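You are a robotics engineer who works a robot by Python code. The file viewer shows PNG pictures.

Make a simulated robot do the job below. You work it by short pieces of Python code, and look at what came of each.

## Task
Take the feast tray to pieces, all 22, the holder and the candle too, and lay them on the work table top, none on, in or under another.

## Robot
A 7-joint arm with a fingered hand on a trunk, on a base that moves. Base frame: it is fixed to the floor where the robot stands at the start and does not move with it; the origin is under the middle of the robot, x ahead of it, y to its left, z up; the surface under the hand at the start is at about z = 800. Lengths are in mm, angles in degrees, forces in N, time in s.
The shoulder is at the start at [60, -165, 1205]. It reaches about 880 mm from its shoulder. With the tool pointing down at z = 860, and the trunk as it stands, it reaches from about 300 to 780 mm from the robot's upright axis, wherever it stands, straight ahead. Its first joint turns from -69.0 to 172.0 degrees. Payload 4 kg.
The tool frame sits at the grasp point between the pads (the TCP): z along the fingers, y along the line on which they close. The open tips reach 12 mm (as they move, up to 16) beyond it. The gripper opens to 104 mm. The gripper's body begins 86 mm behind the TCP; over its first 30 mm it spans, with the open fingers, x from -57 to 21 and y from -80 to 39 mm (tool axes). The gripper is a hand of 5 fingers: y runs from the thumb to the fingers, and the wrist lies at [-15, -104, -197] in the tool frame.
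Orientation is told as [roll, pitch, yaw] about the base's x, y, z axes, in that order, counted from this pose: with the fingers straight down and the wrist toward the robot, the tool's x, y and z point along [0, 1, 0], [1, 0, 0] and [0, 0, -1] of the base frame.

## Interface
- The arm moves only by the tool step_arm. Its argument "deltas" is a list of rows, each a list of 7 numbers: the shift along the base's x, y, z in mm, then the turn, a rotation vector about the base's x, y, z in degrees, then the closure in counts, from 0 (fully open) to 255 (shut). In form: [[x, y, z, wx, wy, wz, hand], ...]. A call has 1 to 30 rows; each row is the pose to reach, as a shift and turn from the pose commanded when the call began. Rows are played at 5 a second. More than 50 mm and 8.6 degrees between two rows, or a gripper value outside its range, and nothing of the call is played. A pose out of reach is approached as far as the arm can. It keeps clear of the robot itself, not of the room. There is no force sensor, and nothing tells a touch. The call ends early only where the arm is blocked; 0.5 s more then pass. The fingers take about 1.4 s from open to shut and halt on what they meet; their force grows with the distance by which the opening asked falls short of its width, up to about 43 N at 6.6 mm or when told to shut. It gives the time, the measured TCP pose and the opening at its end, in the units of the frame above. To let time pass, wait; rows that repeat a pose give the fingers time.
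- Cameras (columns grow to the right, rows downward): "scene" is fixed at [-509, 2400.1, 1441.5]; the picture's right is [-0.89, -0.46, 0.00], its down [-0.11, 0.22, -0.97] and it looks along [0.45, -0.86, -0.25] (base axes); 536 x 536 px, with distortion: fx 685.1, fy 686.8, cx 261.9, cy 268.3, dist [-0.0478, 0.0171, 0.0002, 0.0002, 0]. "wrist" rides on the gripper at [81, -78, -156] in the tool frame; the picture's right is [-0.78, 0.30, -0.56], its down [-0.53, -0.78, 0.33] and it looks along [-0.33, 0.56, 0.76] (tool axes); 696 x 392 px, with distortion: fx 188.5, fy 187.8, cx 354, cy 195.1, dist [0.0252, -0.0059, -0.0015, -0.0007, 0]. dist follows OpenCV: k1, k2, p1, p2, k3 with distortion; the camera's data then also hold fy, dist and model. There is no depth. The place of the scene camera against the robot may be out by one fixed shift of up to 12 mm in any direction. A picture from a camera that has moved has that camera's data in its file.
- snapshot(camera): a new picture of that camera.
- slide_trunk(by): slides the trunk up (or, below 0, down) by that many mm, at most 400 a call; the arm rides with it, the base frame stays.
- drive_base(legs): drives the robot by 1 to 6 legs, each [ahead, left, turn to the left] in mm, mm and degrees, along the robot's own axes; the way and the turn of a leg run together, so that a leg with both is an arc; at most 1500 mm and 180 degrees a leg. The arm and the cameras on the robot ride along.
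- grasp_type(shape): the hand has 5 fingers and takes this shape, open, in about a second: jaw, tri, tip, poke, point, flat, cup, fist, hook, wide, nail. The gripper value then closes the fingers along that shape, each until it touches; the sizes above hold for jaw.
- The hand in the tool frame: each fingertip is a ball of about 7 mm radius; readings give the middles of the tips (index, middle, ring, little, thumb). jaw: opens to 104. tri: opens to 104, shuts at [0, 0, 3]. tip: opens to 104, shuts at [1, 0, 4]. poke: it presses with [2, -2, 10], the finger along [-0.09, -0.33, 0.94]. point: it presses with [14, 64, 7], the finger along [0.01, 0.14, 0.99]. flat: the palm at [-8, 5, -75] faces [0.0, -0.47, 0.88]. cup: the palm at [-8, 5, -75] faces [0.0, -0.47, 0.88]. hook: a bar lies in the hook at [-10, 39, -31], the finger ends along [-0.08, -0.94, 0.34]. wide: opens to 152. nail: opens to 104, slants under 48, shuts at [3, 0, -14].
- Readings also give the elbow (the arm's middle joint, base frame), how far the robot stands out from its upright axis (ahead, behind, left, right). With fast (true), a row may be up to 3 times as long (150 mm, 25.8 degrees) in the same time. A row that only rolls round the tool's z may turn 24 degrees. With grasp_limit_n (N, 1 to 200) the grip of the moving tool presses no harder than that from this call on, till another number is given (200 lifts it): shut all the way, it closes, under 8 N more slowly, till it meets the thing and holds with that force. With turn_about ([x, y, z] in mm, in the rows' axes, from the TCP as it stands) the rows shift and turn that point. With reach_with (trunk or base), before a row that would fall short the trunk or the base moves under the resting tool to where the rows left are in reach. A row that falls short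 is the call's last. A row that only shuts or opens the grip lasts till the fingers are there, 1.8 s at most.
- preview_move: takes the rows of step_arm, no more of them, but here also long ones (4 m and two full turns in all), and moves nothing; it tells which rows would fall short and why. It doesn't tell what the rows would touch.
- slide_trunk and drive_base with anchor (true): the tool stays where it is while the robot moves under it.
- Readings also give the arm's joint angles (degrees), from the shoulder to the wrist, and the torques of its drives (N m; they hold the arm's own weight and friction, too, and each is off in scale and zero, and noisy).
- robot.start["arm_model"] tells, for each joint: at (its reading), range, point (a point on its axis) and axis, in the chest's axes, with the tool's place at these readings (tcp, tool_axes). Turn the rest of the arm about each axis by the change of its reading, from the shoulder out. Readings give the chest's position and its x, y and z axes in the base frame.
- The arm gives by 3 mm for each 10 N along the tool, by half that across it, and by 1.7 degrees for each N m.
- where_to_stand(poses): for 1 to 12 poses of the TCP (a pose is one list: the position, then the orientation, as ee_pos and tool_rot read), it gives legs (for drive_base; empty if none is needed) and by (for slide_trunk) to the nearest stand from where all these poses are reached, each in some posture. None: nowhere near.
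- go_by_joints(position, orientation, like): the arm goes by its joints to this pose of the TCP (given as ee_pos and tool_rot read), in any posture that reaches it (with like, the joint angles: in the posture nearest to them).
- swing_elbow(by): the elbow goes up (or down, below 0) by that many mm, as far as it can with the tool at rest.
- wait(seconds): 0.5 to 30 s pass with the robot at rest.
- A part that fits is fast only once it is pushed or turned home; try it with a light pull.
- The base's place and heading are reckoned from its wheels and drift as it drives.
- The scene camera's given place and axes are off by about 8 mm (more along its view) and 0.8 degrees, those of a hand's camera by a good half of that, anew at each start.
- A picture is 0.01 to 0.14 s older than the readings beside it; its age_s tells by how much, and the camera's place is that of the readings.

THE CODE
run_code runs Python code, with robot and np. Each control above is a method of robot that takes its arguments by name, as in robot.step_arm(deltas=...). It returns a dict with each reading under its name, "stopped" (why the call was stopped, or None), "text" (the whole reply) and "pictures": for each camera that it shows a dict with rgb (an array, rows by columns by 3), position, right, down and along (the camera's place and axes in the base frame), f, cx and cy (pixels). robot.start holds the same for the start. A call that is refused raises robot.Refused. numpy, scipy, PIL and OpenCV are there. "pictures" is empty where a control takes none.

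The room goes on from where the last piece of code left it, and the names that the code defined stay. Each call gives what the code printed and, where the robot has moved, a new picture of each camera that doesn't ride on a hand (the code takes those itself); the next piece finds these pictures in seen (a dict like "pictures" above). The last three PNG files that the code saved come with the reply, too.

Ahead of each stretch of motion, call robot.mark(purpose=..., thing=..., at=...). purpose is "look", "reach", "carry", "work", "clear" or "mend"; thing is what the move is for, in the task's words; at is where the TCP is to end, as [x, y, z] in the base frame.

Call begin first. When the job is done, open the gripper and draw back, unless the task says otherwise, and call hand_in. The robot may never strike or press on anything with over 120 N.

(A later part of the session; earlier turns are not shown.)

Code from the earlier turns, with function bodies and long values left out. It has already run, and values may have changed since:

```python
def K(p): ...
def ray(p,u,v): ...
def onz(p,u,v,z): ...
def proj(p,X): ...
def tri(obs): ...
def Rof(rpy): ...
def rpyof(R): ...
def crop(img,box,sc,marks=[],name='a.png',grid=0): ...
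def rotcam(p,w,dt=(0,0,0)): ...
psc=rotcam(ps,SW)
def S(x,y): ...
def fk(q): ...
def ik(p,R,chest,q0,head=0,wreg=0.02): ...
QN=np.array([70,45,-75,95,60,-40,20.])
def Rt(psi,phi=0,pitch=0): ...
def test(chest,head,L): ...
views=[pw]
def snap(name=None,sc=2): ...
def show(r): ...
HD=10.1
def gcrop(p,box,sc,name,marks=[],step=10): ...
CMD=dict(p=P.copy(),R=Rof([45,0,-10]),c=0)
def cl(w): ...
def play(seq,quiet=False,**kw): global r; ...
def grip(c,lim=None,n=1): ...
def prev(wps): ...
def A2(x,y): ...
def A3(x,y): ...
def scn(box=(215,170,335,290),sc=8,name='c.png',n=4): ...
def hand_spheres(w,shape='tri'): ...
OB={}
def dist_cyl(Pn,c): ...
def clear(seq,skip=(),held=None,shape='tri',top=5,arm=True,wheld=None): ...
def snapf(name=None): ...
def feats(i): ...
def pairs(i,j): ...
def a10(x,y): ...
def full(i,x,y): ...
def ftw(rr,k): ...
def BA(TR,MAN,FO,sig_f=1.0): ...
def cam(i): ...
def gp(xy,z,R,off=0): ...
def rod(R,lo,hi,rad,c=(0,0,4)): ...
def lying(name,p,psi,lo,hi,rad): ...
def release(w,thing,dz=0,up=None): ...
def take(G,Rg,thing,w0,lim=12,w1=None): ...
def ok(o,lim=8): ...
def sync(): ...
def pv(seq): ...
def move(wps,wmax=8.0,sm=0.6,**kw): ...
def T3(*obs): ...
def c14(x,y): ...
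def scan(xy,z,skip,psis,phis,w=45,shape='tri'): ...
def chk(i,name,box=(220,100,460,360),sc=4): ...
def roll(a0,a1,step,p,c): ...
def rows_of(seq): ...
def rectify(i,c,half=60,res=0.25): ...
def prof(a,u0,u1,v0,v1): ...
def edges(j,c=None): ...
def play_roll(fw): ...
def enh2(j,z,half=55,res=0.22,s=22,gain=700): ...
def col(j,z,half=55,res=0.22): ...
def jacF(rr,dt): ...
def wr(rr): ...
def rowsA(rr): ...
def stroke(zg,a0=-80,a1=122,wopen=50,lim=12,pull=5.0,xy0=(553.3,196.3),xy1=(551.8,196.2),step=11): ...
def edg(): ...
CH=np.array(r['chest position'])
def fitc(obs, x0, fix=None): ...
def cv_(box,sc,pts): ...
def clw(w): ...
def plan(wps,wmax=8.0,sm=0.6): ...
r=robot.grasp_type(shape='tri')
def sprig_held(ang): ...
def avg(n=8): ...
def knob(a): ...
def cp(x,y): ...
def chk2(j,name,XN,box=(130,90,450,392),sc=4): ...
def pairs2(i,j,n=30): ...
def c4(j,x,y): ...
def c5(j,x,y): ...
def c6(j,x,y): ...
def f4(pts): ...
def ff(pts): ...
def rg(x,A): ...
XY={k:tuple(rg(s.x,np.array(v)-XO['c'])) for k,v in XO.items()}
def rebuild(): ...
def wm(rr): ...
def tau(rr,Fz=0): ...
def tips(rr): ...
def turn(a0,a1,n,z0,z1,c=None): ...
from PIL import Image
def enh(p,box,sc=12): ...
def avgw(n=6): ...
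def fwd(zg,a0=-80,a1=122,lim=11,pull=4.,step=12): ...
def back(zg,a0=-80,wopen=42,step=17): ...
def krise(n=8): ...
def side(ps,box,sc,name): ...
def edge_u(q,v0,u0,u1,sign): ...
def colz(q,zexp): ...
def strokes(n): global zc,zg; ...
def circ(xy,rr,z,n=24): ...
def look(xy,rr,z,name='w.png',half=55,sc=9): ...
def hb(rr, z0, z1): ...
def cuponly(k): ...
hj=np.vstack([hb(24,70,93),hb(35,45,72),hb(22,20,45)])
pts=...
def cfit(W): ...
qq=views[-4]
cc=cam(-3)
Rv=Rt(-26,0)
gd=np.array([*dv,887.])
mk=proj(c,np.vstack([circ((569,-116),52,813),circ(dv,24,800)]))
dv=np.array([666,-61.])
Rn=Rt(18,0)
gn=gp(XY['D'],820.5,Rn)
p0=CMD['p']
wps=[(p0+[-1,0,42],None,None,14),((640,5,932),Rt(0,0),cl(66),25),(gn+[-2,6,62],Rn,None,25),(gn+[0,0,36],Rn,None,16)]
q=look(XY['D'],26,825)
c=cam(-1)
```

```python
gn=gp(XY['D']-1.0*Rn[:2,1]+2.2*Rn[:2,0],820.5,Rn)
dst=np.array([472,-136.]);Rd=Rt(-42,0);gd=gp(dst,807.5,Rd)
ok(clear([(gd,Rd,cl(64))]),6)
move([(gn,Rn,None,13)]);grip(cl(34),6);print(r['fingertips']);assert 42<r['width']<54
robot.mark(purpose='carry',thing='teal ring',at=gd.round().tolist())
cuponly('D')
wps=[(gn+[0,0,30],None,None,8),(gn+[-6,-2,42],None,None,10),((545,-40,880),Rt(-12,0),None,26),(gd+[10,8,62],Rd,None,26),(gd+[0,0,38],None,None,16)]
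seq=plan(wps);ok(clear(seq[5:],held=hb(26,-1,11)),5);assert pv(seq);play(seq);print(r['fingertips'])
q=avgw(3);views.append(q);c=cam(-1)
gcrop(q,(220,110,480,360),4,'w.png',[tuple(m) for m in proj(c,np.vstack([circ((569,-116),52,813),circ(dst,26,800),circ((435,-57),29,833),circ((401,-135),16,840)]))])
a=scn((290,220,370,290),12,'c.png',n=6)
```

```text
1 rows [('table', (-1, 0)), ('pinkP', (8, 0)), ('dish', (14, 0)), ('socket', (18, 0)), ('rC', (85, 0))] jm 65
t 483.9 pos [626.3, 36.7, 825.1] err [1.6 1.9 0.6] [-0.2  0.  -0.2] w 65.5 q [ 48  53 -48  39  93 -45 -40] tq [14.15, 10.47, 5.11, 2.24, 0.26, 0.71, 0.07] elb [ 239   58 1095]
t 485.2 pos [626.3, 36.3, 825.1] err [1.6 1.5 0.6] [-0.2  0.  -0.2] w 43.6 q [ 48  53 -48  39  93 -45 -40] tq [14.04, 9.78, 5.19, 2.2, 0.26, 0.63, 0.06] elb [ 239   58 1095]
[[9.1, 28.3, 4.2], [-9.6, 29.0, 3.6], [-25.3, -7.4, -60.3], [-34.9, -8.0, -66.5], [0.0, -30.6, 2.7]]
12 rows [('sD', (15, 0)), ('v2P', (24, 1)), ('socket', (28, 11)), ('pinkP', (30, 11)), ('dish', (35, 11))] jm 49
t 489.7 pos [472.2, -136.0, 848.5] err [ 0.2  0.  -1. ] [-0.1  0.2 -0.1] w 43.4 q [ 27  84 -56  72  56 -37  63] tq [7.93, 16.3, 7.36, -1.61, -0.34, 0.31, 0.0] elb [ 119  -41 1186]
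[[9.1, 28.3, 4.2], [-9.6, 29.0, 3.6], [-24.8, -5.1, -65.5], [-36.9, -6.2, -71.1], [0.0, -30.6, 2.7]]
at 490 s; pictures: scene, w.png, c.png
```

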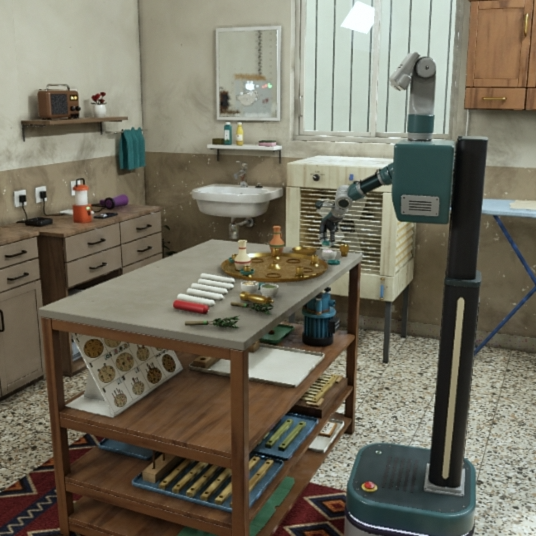

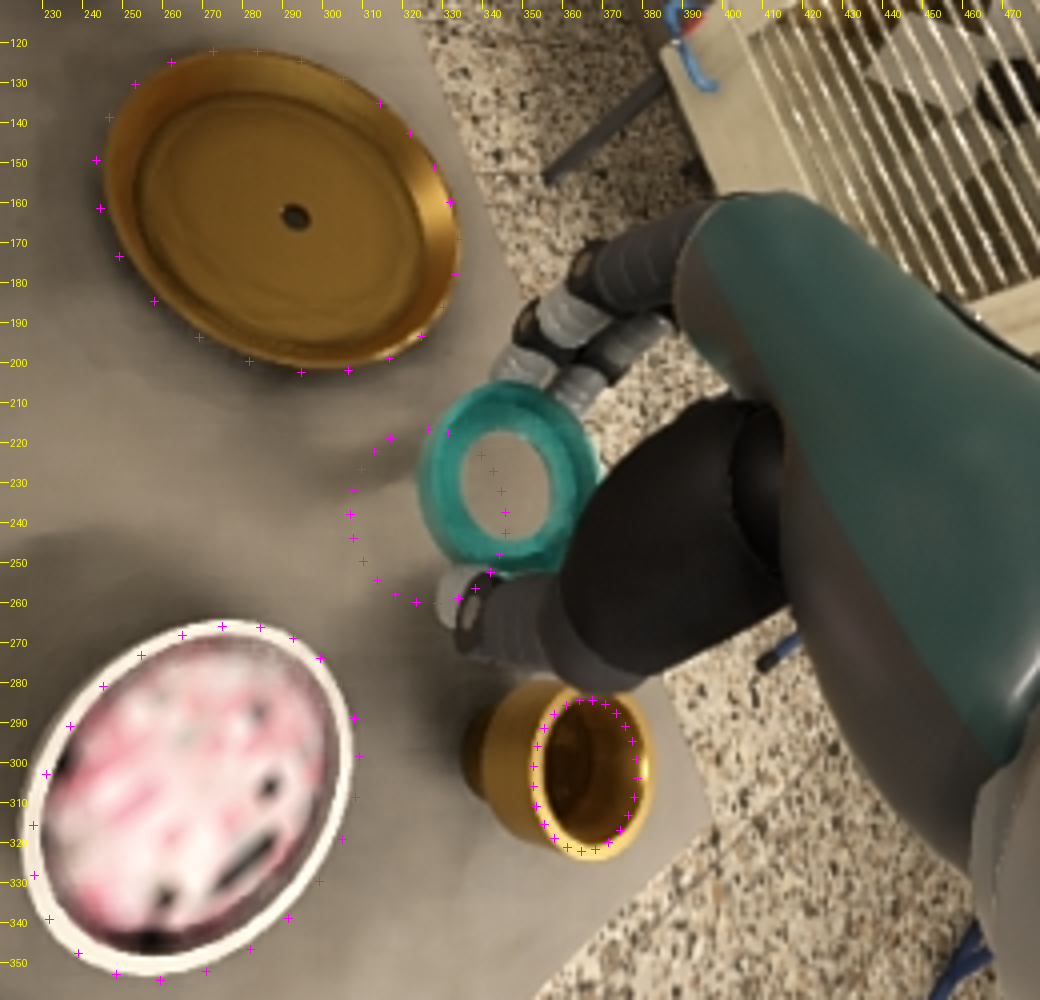

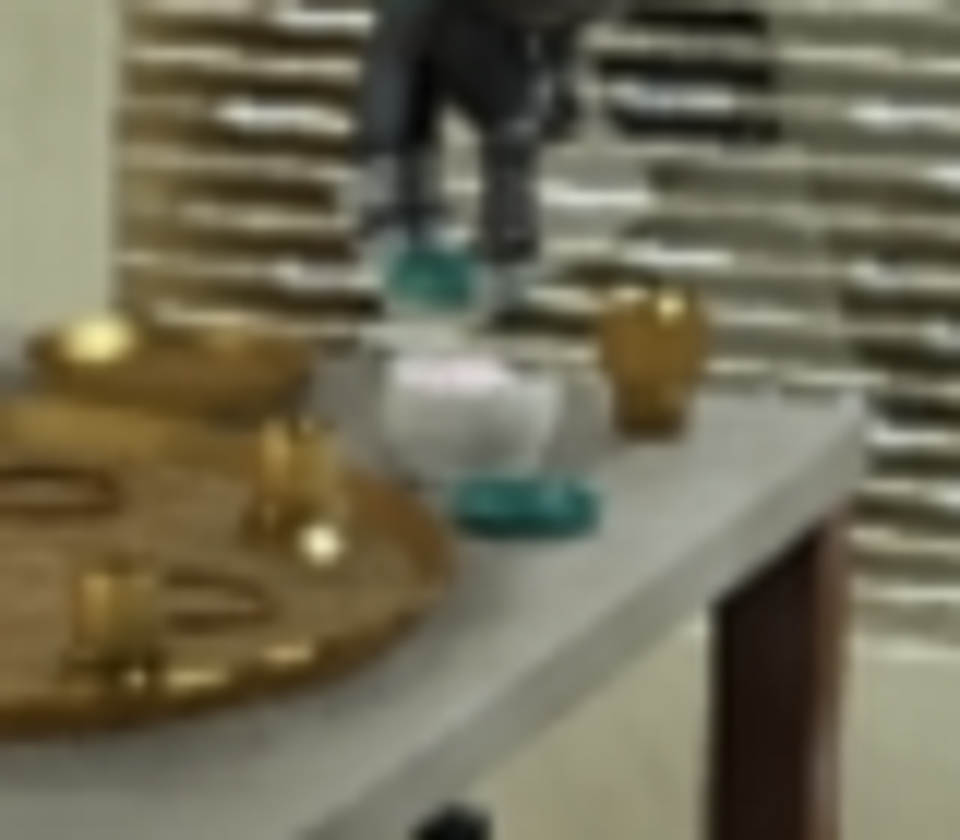

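```python
move([(gd+[0,0,11],None,None,14),(gd+[0,0,-0.3],None,None,6)])
release(61,'teal ring');OB['rD']=[(*dst,26,800,811)]
Rn=Rt(4,0);gn=gp(XY['v1'],893,Rn)
robot.mark(purpose='reach',thing='cream jug',at=gn.round().tolist())
p0=CMD['p']
wps=[(p0+[0,0,40],None,None,14),((515,-20,915),Rt(-26,0),None,36),(gn+[-25,-45,56],Rn,cl(54),42),(gn+[0,0,38],Rn,None,18)]
ok(clear(plan(wps)),3);move(wps)
q=look(XY['v1'],16,910);Image.fromarray(q['rgb'].astype(np.uint8)).resize((1392,784),Image.BICUBIC).save('w2.png')
a=scn((160,200,380,340),5,'c.png',n=6)
```

```text
t 491.1 pos [472.6, -135.1, 811.4] err [0.6 0.9 0.2] [-0.2  0.3  0.1] w 43.4 q [ 26  80 -57  68  54 -34  64] tq [7.92, 15.66, 6.52, -1.29, -0.29, 0.26, 0.04] elb [ 125  -33 1164]
t 492.6 pos [472.9, -134.9, 811.2] err [0.9 1.1 0. ] [-0.3  0.3  0.1] w 64.5 q [ 26  80 -57  68  54 -34  64] tq [7.52, 16.59, 6.48, -1.5, -0.36, 0.33, -0.01] elb [ 125  -33 1164]
18 rows [('rD', (4, 0)), ('table', (4, 0)), ('pinkP', (9, 0)), ('dish', (15, 0)), ('v1', (19, 16))] jm 54
t 497.4 pos [652.2, 261.1, 936.4] err [-0.4  0.6  1.4] [-0.2  0.2 -0.1] w 54.4 q [ 57  47 -53  75  49 -62  30] tq [17.41, 4.94, 7.18, 2.79, -0.41, 0.6, 0.04] elb [ 276   88 1107]
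at 497 s; pictures: scene, w.png, w2.png, c.png
```

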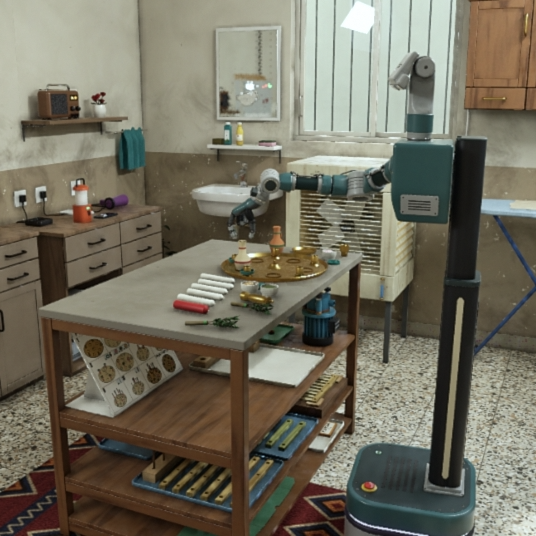

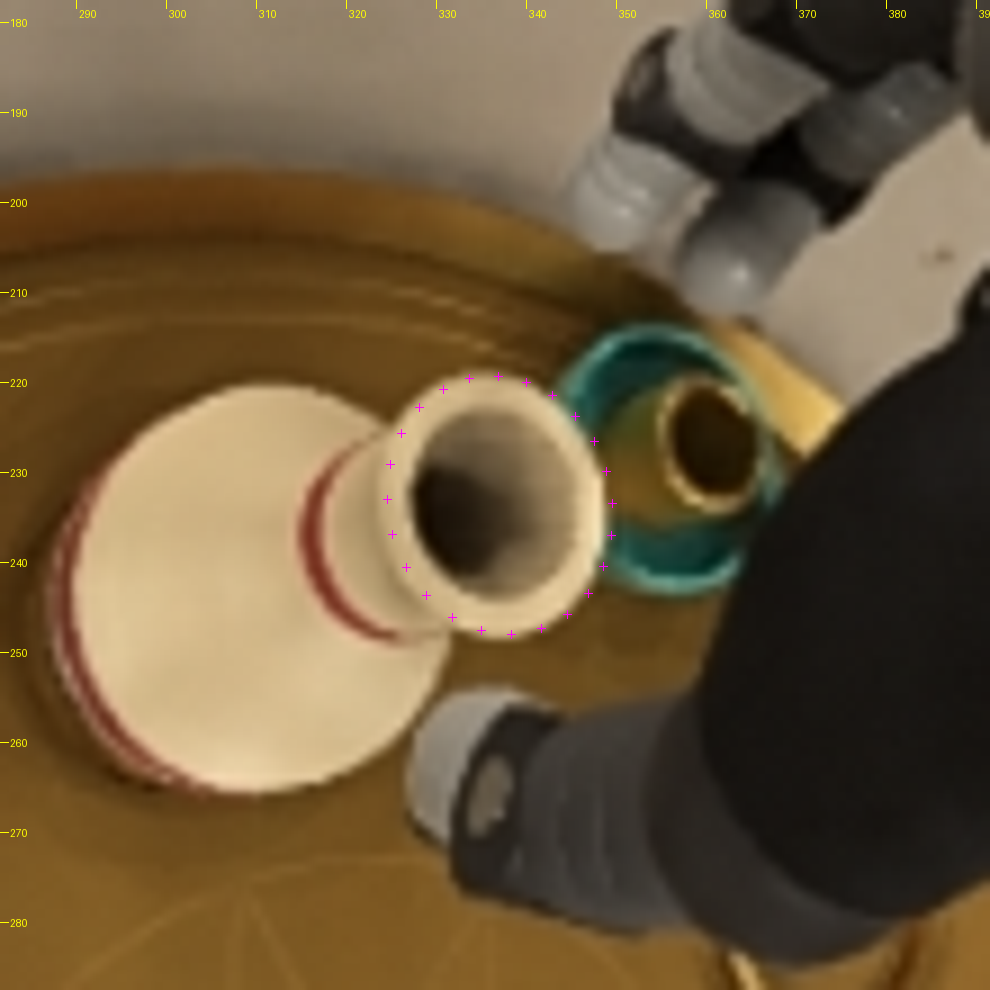

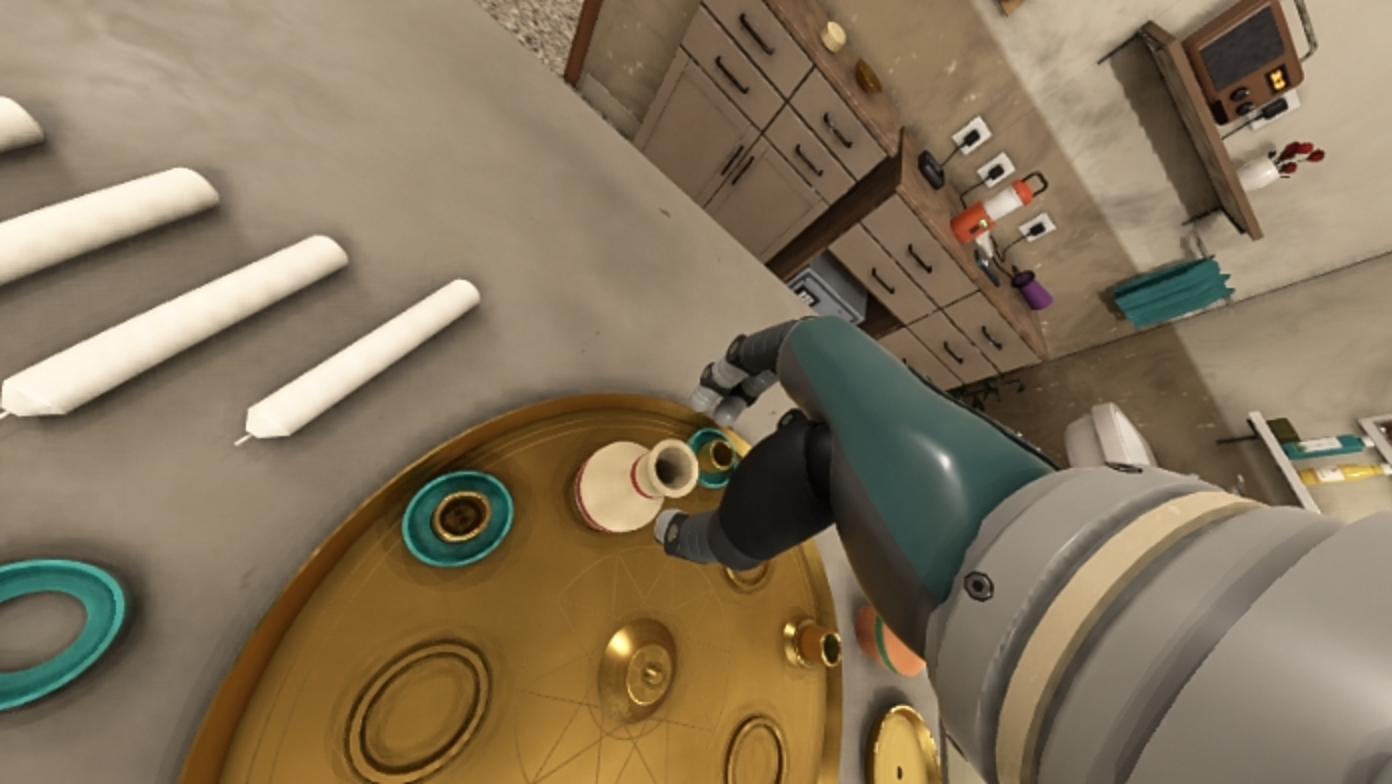

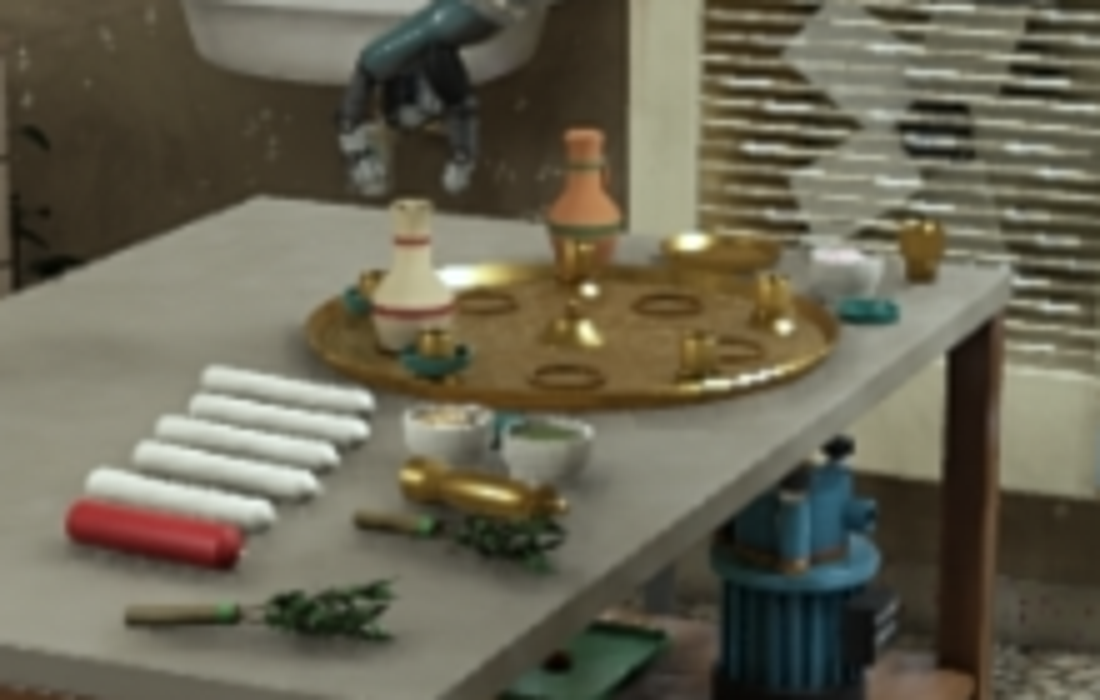

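```python
c=cam(-1);print('candle end',onz(c,235,145,810).round(), 'ringA',onz(c,229,259.5,825).round(1),XY['A'],'ringE',onz(c,355,228.5,825).round(1),XY['E'])
gn=gp(XY['v1']-1.4*Rn[:2,1]+0.6*Rn[:2,0],892,Rn)
dv=np.array([750,356.]);Rv=Rt(6,0);gd=gp(dv,888,Rv);print(ik(gd,Rv,CH,QN,HD)[:2])
move([(gn,Rn,None,13)]);grip(cl(10),12);print(r['fingertips']);assert 17<r['width']<30
robot.mark(purpose='carry',thing='cream jug',at=gd.round().tolist());OB.pop('v1')
wps=[(gn+[0,0,14],None,None,7),(gn+[5,5,40],None,None,14),(gd+[-10,-10,42],Rv,None,22),(gd+[0,0,13],None,None,13),(gd+[0,0,-0.5],None,None,5)]
ok(clear(plan(wps),held=hj));move(wps);print(r['fingertips'])
q=look(dv,16,906,half=75,sc=7);a=scn((190,215,260,290),12,'c.png',n=6)
```

```text
candle end [725. 424. 810.] ringA [591.1 334.2 825. ] [593.19742863 333.12089126] ringE [716.4 199.1 825. ] [718.94607714 195.35642779]
(array([ 73.75451551,  20.32613495, -74.44445113,  29.58893065,  63.61005541, -45.75160944,  17.345922  ]), np.float64(0.03573912802775635))
t 498.7 pos [650.3, 261.4, 895.0] err [-0.8  0.4 -1. ] [-0.3  0.1 -0.1] w 54.4 q [ 53  46 -54  73  47 -57  30] tq [16.64, 6.03, 7.2, 3.12, -0.38, 0.78, 0.06] elb [ 271   93 1090]
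t 500.2 pos [650.8, 261.3, 895.2] err [-0.3  0.3 -0.8] [-0.3 -0.  -0.1] w 17.2 q [ 53  46 -54  73  47 -57  30] tq [16.93, 6.27, 7.35, 3.13, -0.31, 0.74, 0.06] elb [ 271   93 1090]
[[8.9, 13.9, 4.0], [-8.7, 16.1, 3.3], [-25.6, -6.5, -59.8], [-35.5, -7.6, -66.1], [-0.9, -19.1, 3.1]]
16 rows [('table', (-2, 15)), ('tray', (22, 7)), ('sA', (31, 0)), ('sE', (34, 0)), ('wE', (37, 15))] jm 27
t 504.2 pos [750.9, 357.2, 891.4] err [ 0.9  1.2 -0.1] [-0.5 -0.3 -0.2] w 17.6 q [ 68  17 -54  28  48 -48  13] tq [22.62, 1.83, 3.36, 4.45, -0.21, 0.91, 0.08] elb [ 345  252 1120]
[[8.9, 13.9, 4.0], [-9.8, 15.3, 4.2], [-25.1, -5.1, -65.0], [-37.1, -5.2, -70.5], [1.3, -17.8, 3.2]]
at 504 s; pictures: scene, w.png, c.png
```

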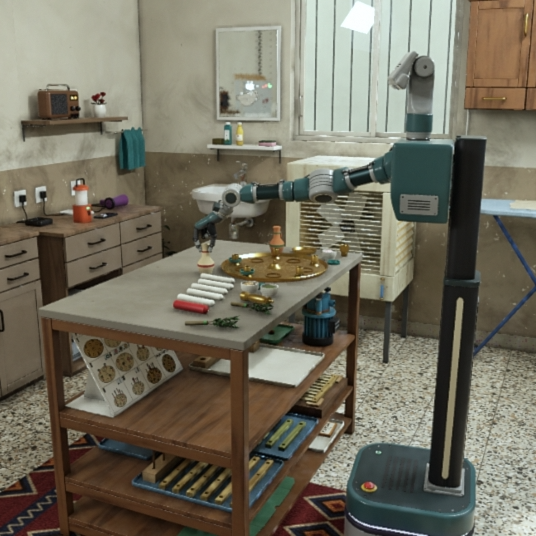

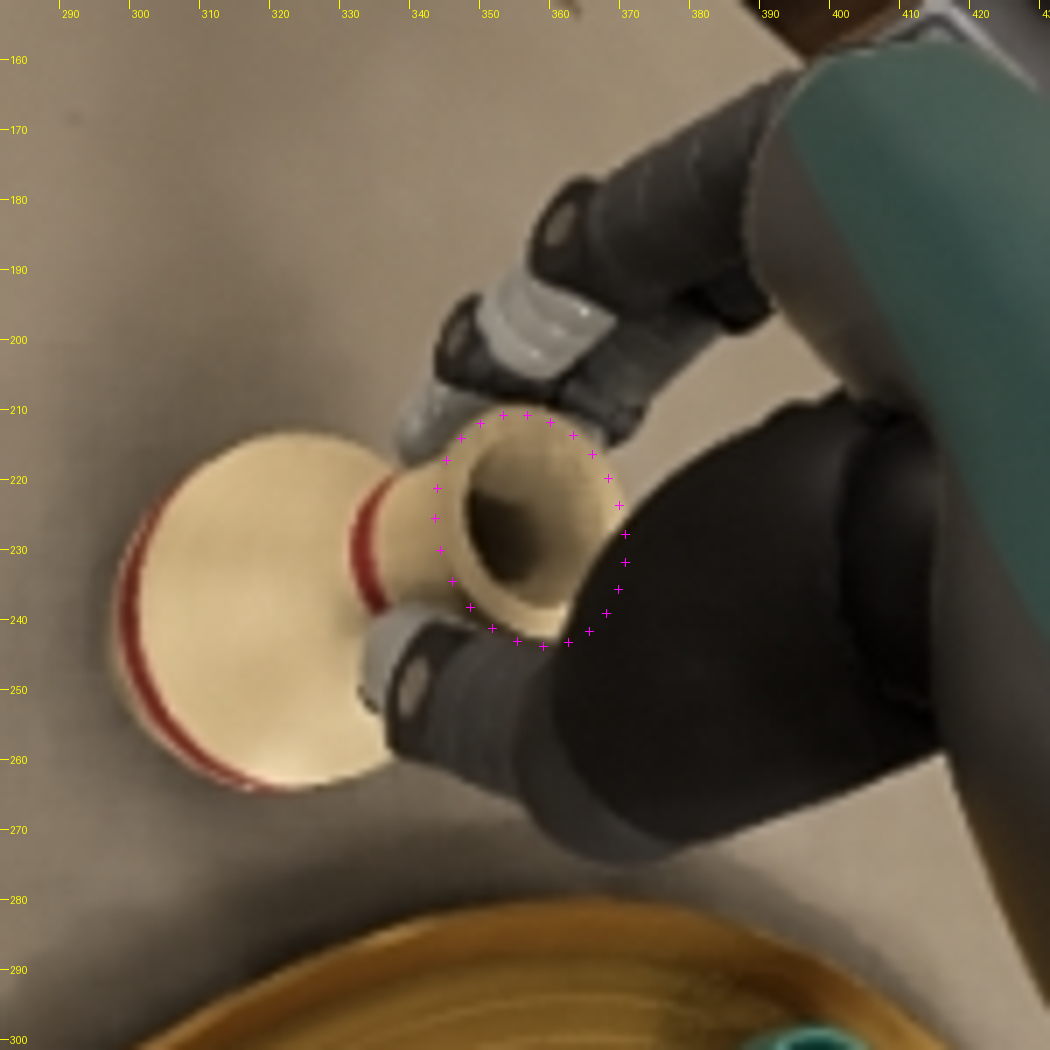

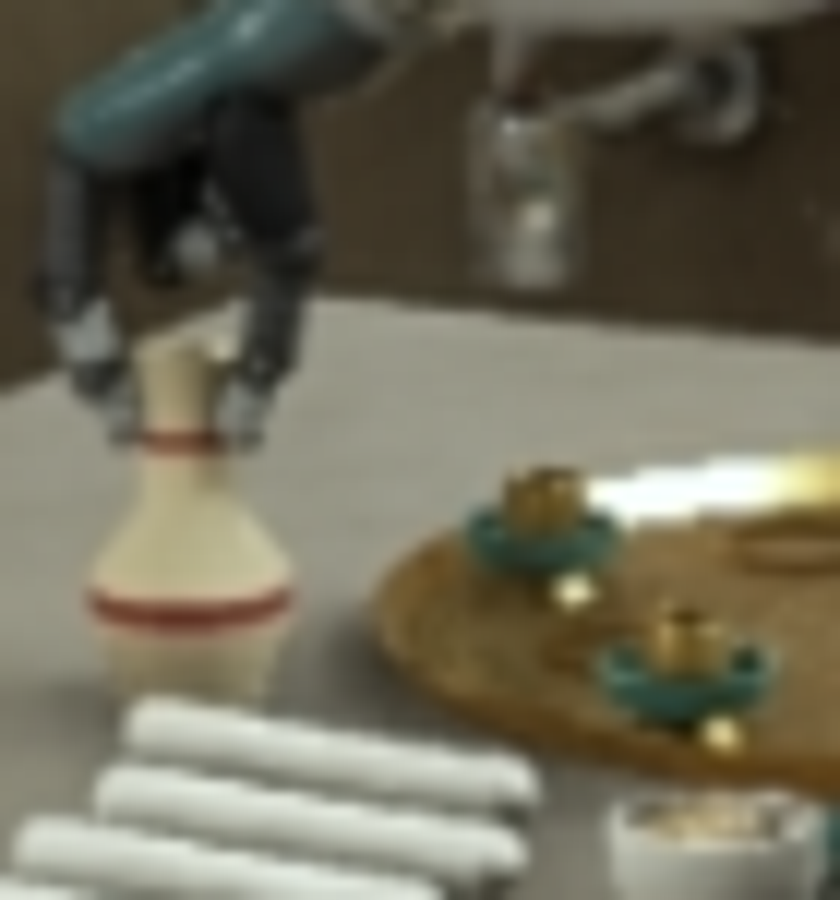

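```python
release(50,'cream jug',dz=-2)
dv=np.array([750,358.]);OB['v1P']=[(*dv,35,800,850),(*dv,28,800,862),(*dv,20,800,874),(*dv,16,800,907)]
Rn=Rt(-79,13);gn=gp(XY['E'],820.5,Rn)
robot.mark(purpose='reach',thing='teal ring',at=gn.round().tolist())
p0=CMD['p']
wps=[(p0+[-1,0,40],None,None,14),((715,275,935),Rt(-35,6),cl(65),25),(gn+[-8,12,62],Rn,None,25),(gn+[0,0,36],Rn,None,16)]
ok(clear(plan(wps)),3);move(wps)
q=look(XY['E'],26,825)
clear([(gn,Rn,cl(65))],skip=('sE',));print(pv([(gn,Rn,cl(65))]))
```

```text
t 506.1 pos [750.9, 355.3, 890.0] err [ 0.9 -0.7  0.5] [-0.5 -0.3 -0.2] w 50.1 q [ 68  17 -54  27  48 -48  13] tq [21.92, 1.86, 3.31, 3.83, -0.15, 0.78, 0.06] elb [ 348  258 1119]
17 rows [('v1P', (8, 0)), ('sE', (23, 16)), ('tray', (34, 16)), ('table', (46, 16)), ('wE', (91, 0))] jm 26
t 510.1 pos [717.8, 196.4, 860.7] err [-0.3  1.2  0.3] [-0.1 -0.  -0.1] w 64.5 q [ 65  20 -52  24  16 -71 104] tq [20.23, 3.14, 2.0, 3.72, -0.79, 0.02, 0.05] elb [ 340  238 1103]
1 rows [('tray', (8, 0)), ('table', (10, 0)), ('v1P', (80, 0)), ('boss', (82, 0)), ('sA', (108, 0))] jm 10
True
at 510 s; pictures: scene, w.png
```

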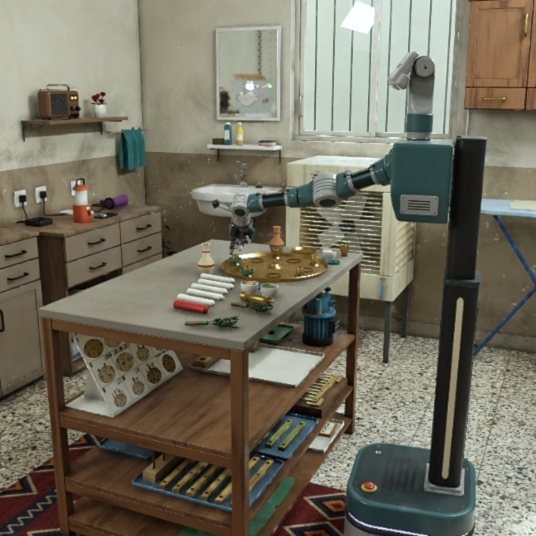

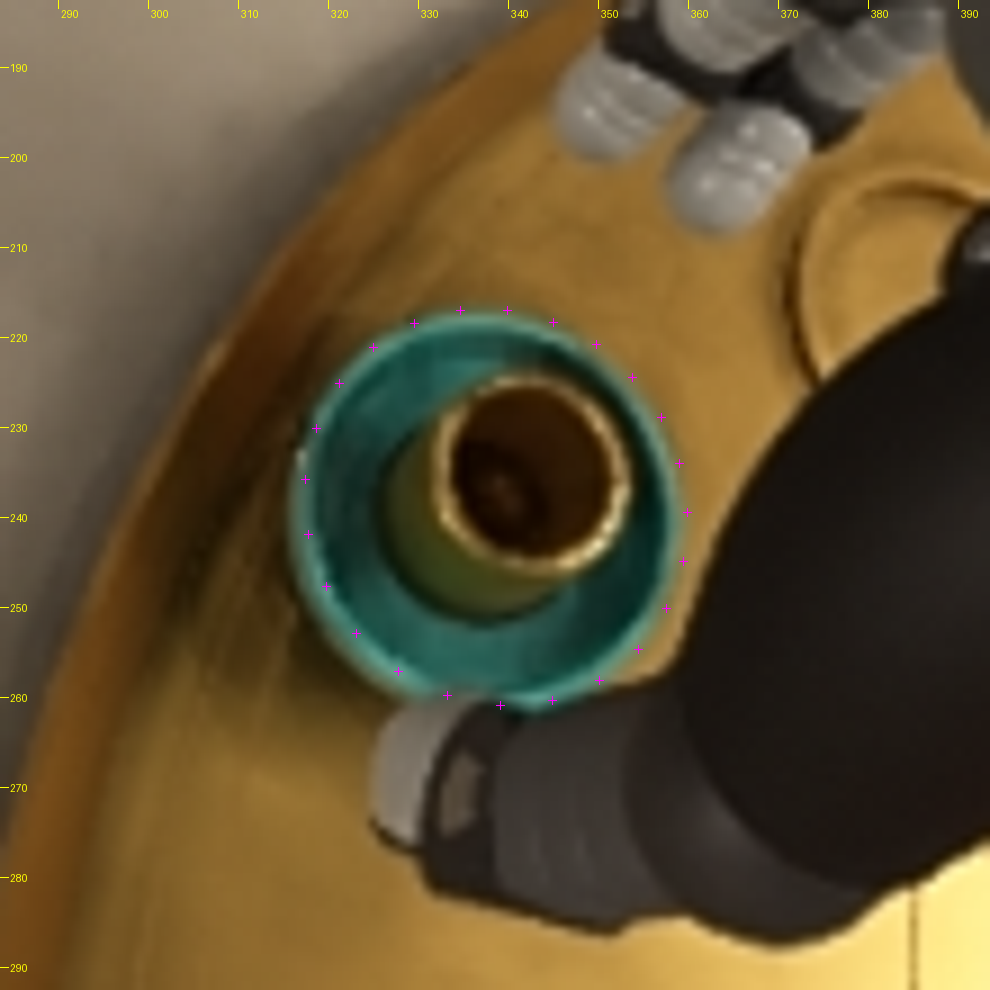

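```python
gn=gp(XY['E']-1.0*Rn[:2,1]+0.4*Rn[:2,0],820.7,Rn)
dst=np.array([420,434.]);Rd=Rt(-36,7);gd=gp(dst,808.5,Rd)
ok(clear([(gd,Rd,cl(63))]),6);print(ik(gd,Rd,CH,QN,HD)[:2])
move([(gn,Rn,None,13)]);grip(cl(34),6);print(r['fingertips']);assert 42<r['width']<54
robot.mark(purpose='carry',thing='teal ring',at=gd.round().tolist())
cuponly('E')
wps=[(gn+[0,0,30],None,None,8),(gn+[-8,2,42],None,None,10),((560,290,885),Rt(-58,10),None,34),(gd+[18,-16,58],Rd,None,34),(gd+[0,0,36],None,None,16)]
seq=plan(wps);ok(clear(seq[5:],held=hb(26,-1,11)),5);assert pv(seq);play(seq);print(r['fingertips'])
q=avgw(3);views.append(q);c=cam(-1)
gcrop(q,(200,110,460,360),4,'w.png',[tuple(m) for m in proj(c,np.vstack([circ((494,436),26,810),circ(dst,26,800),circ((419,510),29,833)]))])
a=scn((170,215,330,330),6,'c.png',n=6)
```

```text
1 rows [('table', (-1, 0)), ('rB', (9, 0)), ('greenP', (23, 0)), ('tray', (41, 0)), ('nutsP', (60, 0))] jm 14
(array([  40.12001   ,   34.33487762,  -71.37759942,  110.83545622,   11.84601851, -101.14997761,  112.90733482]), np.float64(0.018088818244754886))
t 511.4 pos [717.2, 198.2, 825.6] err [-1.1  2.   1. ] [ 0.3 -1.1  0.6] w 64.5 q [ 64  17 -52  18  15 -65 105] tq [20.73, 2.72, 1.77, 3.19, -0.73, 0.1, 0.04] elb [ 336  256 1098]
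t 512.5 pos [716.2, 197.3, 825.9] err [-2.1  1.1  1.3] [ 0.3 -1.1  0.6] w 44.5 q [ 64  17 -52  18  15 -65 105] tq [20.55, 2.62, 1.58, 3.48, -0.73, 0.1, 0.01] elb [ 336  256 1098]
[[9.2, 29.9, 3.6], [-9.0, 30.1, 3.9], [-24.8, -6.8, -60.2], [-36.1, -8.0, -66.0], [0.4, -29.9, 2.5]]
14 rows [('sE', (17, 0)), ('greenP', (23, 13)), ('table', (34, 13)), ('rB', (35, 13)), ('sA', (41, 5))] jm 10
t 517.2 pos [421.0, 433.0, 847.6] err [ 1.3 -0.6 -0.9] [-0.3 -0.  -0.1] w 44.0 q [  40   34  -68  113   13 -105  110] tq [12.09, 1.95, 5.81, 4.21, -0.86, -0.18, 0.07] elb [ 245  149 1012]
[[9.2, 29.9, 3.6], [-8.1, 29.1, 4.3], [-24.9, -5.2, -65.9], [-37.4, -4.4, -70.8], [0.4, -29.9, 2.5]]
at 517 s; pictures: scene, w.png, c.png
```

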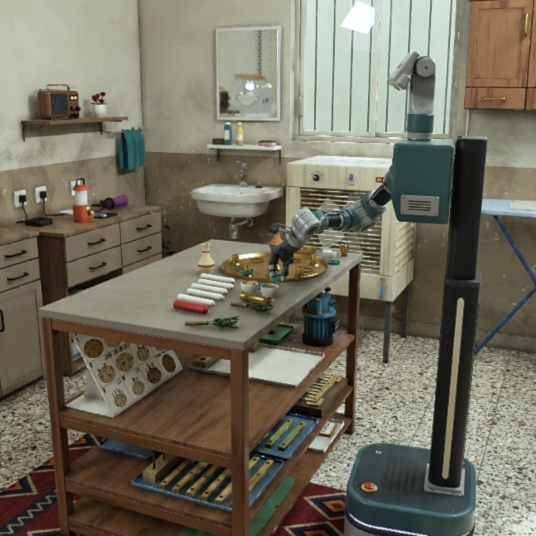

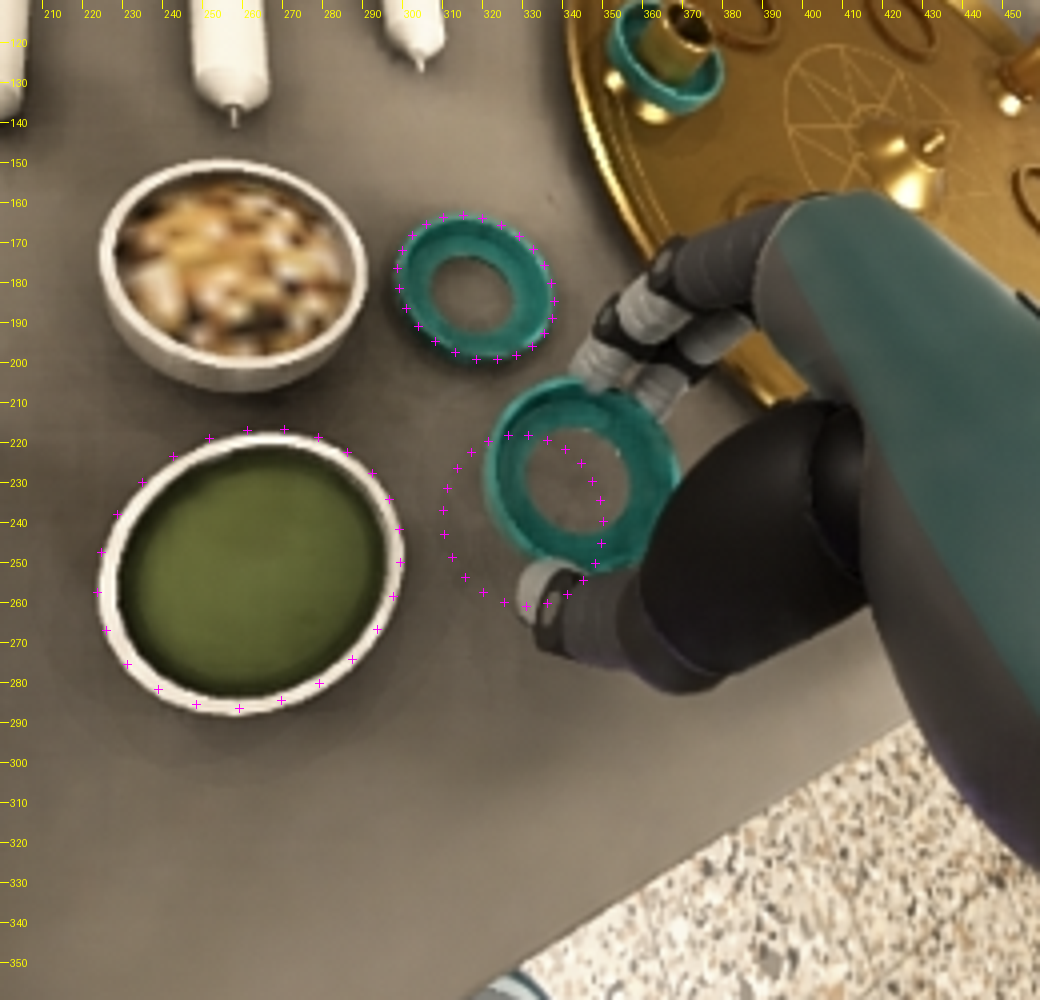

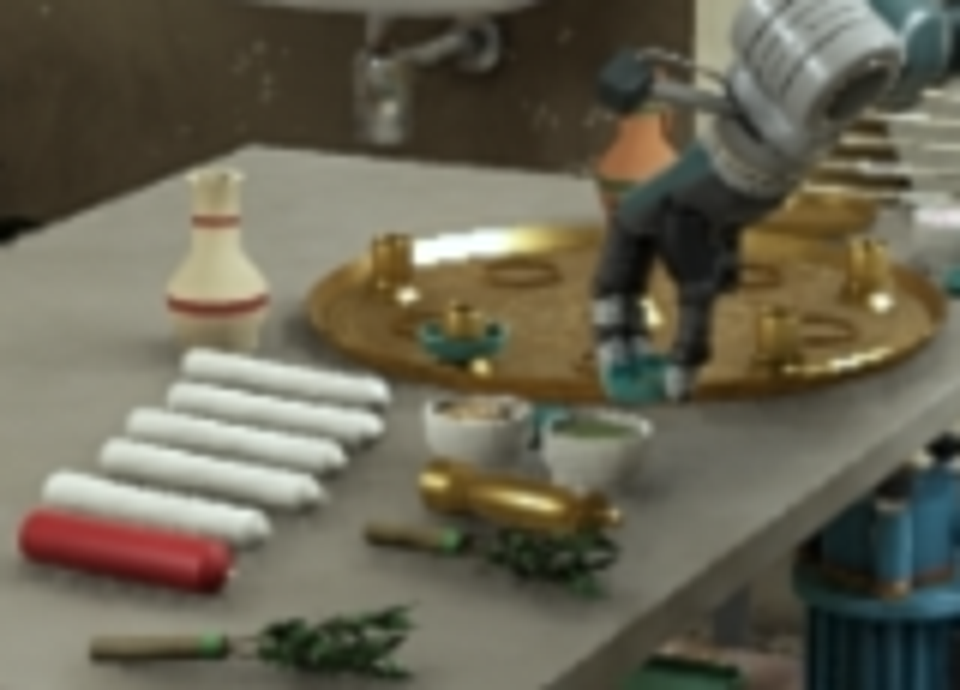

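```python
move([(gd+[0,0,12],None,None,14),(gd+[0,0,0.3],None,None,5)]);print(r['fingertips'])
release(62,'teal ring');OB['rE']=[(*dst,26,800,811)]
Rn=Rt(-12,0);gn=gp(XY['A'],820.5,Rn)
robot.mark(purpose='reach',thing='teal ring',at=gn.round().tolist())
p0=CMD['p']
wps=[(p0+[0,0,32],None,None,14),((505,380,880),Rt(-22,2),cl(66),32),(gn+[-18,10,48],Rn,None,32),(gn+[0,0,36],Rn,None,16)]
ok(clear(plan(wps)),3);move(wps)
q=look(XY['A'],26,825);Image.fromarray(q['rgb'].astype(np.uint8)).resize((1392,784),Image.BICUBIC).save('w2.png')
a=scn((200,240,330,320),8,'c.png',n=6)
clear([(gn,Rn,cl(65))],skip=('sA',))
```

```text
t 518.7 pos [420.0, 434.9, 813.6] err [0.3 1.3 0.8] [-0.1 -0.  -0.2] w 44.0 q [  38   34  -70  109   10 -100  112] tq [12.67, 1.92, 5.88, 4.08, -0.76, -0.07, -0.01] elb [ 241  151 1000]
[[9.2, 29.9, 3.6], [-8.1, 29.1, 4.3], [-24.9, -5.2, -65.9], [-37.4, -4.4, -70.8], [0.4, -29.9, 2.5]]
t 520.2 pos [419.3, 434.2, 813.7] err [-0.4  0.6  0.9] [-0.1 -0.  -0.2] w 61.7 q [  38   34  -70  109   10 -100  112] tq [12.48, 2.41, 5.87, 4.24, -0.76, -0.13, 0.02] elb [ 241  147 1005]
11 rows [('rE', (5, 0)), ('table', (5, 0)), ('rB', (10, 0)), ('sA', (21, 8)), ('greenP', (23, 1))] jm 11
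t 522.8 pos [593.7, 333.4, 859.5] err [ 0.5  0.3 -1. ] [-0.5  0.1 -0.2] w 66.2 q [ 53  43 -65  86  30 -70  68] tq [15.67, 4.11, 7.55, 2.94, -0.74, 0.39, 0.06] elb [ 276  109 1078]
1 rows [('tray', (10, 0)), ('table', (12, 0)), ('v1P', (65, 0)), ('rB', (78, 0)), ('wE', (88, 0))] jm 49
at 523 s; pictures: scene, w.png, w2.png, c.png
```

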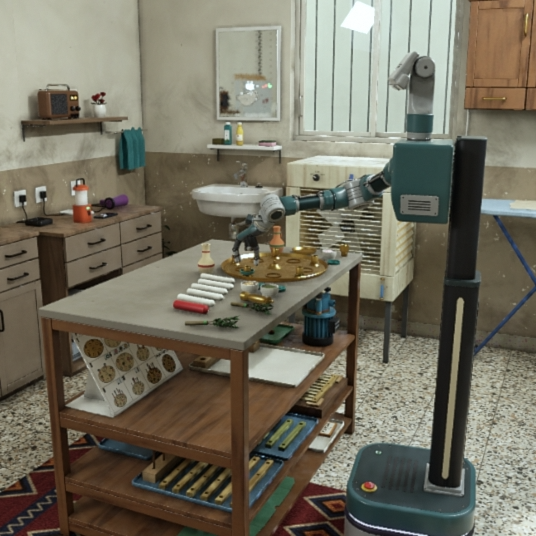

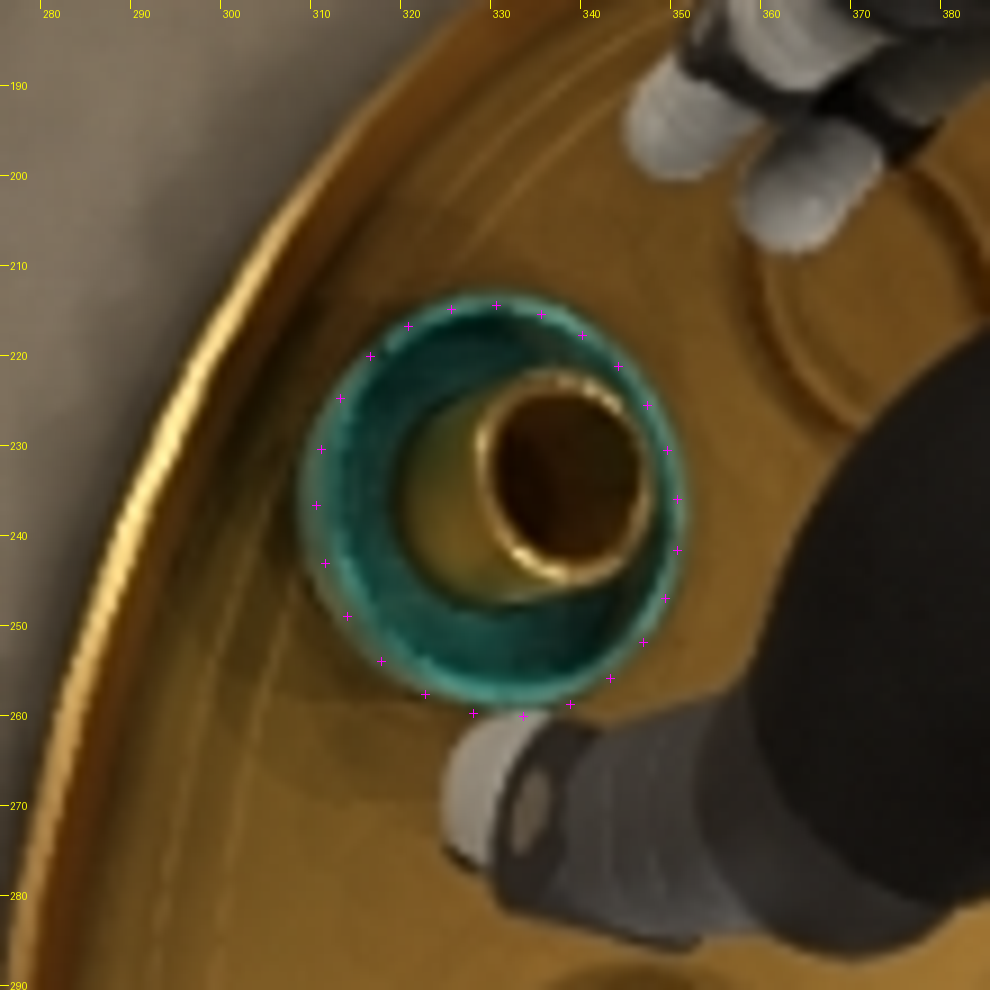

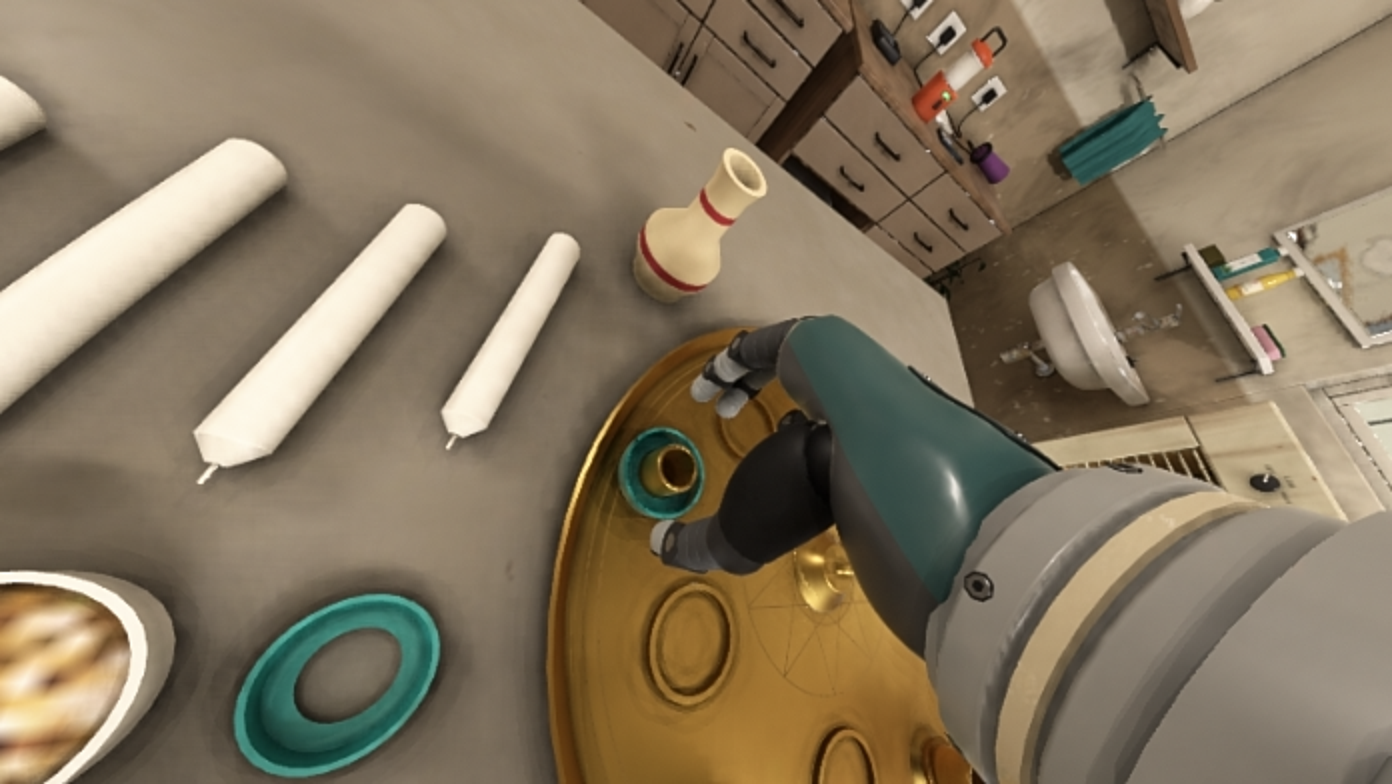

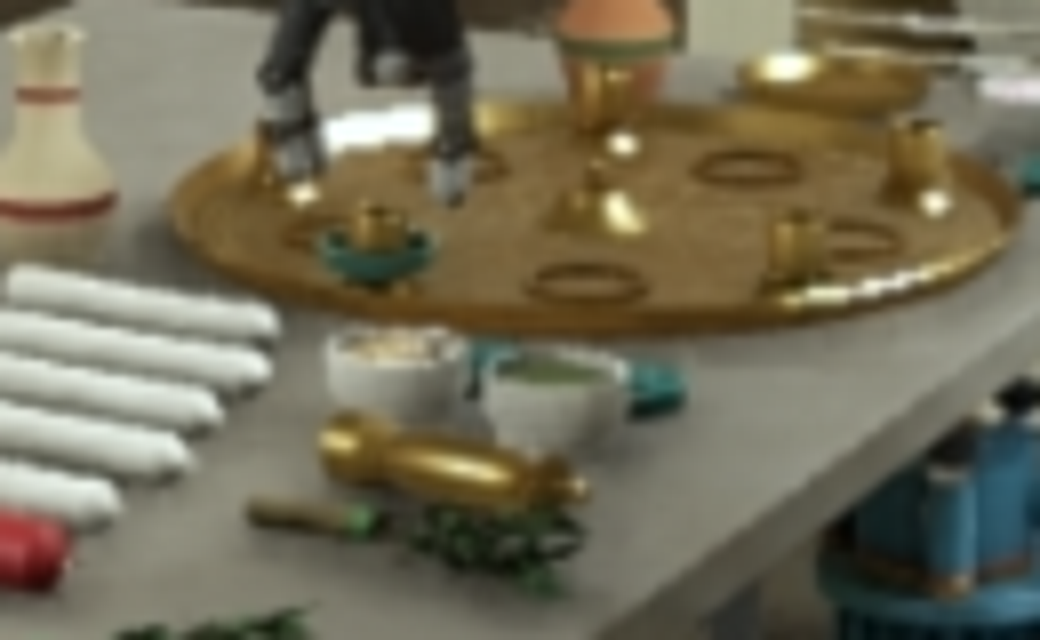

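```python
gn=gp(XY['A']-0.9*Rn[:2,1]-1.0*Rn[:2,0],820.8,Rn)
dst=np.array([384,362.]);Rd=Rt(-6,0);gd=gp(dst,807.5,Rd)
ok(clear([(gd,Rd,cl(63))]),6)
move([(gn,Rn,None,13)]);grip(cl(34),6);print(r['fingertips']);assert 42<r['width']<54
robot.mark(purpose='carry',thing='teal ring',at=gd.round().tolist())
cuponly('A')
wps=[(gn+[0,0,30],None,None,8),(gn+[-8,1,41],None,None,10),(gd+[30,-4,50],Rd,None,30),(gd+[0,0,22],None,None,18),(gd+[0,0,10],None,None,12),(gd+[0,0,-0.3],None,None,5)]
seq=plan(wps);ok(clear(seq[5:],held=hb(26,-1,11)),5);assert pv(seq);play(seq);print(r['fingertips'])
q=look(dst,26,810,half=90,sc=6);a=scn((200,240,330,320),8,'c.png',n=6)
```

```text
1 rows [('table', (-1, 0)), ('tray', (12, 0)), ('rE', (35, 0)), ('sB', (40, 0)), ('rB', (63, 0))] jm 21
t 523.9 pos [592.6, 333.2, 824.2] err [ 0.5  0.9 -0.6] [-0.5  0.1 -0.2] w 66.2 q [ 50  41 -66  83  27 -66  69] tq [15.94, 4.18, 7.27, 2.88, -0.75, 0.36, 0.07] elb [ 272  116 1063]
t 525.0 pos [592.5, 333.6, 825.2] err [0.4 1.3 0.4] [-0.5  0.1 -0.3] w 44.3 q [ 50  41 -66  83  27 -66  69] tq [15.77, 4.61, 7.21, 2.8, -0.68, 0.29, 0.03] elb [ 272  116 1063]
[[9.1, 30.9, 4.5], [-8.7, 29.3, 3.7], [-24.3, -7.6, -58.9], [-36.0, -8.1, -64.9], [-0.6, -29.9, 2.8]]
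13 rows [('table', (-1, 12)), ('sA', (14, 0)), ('tray', (19, 12)), ('rE', (29, 12)), ('sB', (40, 12))] jm 18
t 529.0 pos [384.6, 363.9, 811.2] err [0.6 1.9 0. ] [-0.2 -0.2 -0.2] w 44.3 q [ 35  53 -73 122  12 -79  89] tq [9.24, 5.03, 5.48, 2.95, -0.38, 0.07, -0.02] elb [ 201   49 1057]
[[9.5, 29.6, 3.8], [-8.7, 29.3, 3.7], [-25.2, -4.3, -66.0], [-37.0, -5.9, -69.8], [-0.6, -29.9, 2.8]]
at 529 s; pictures: scene, w.png, c.png
```

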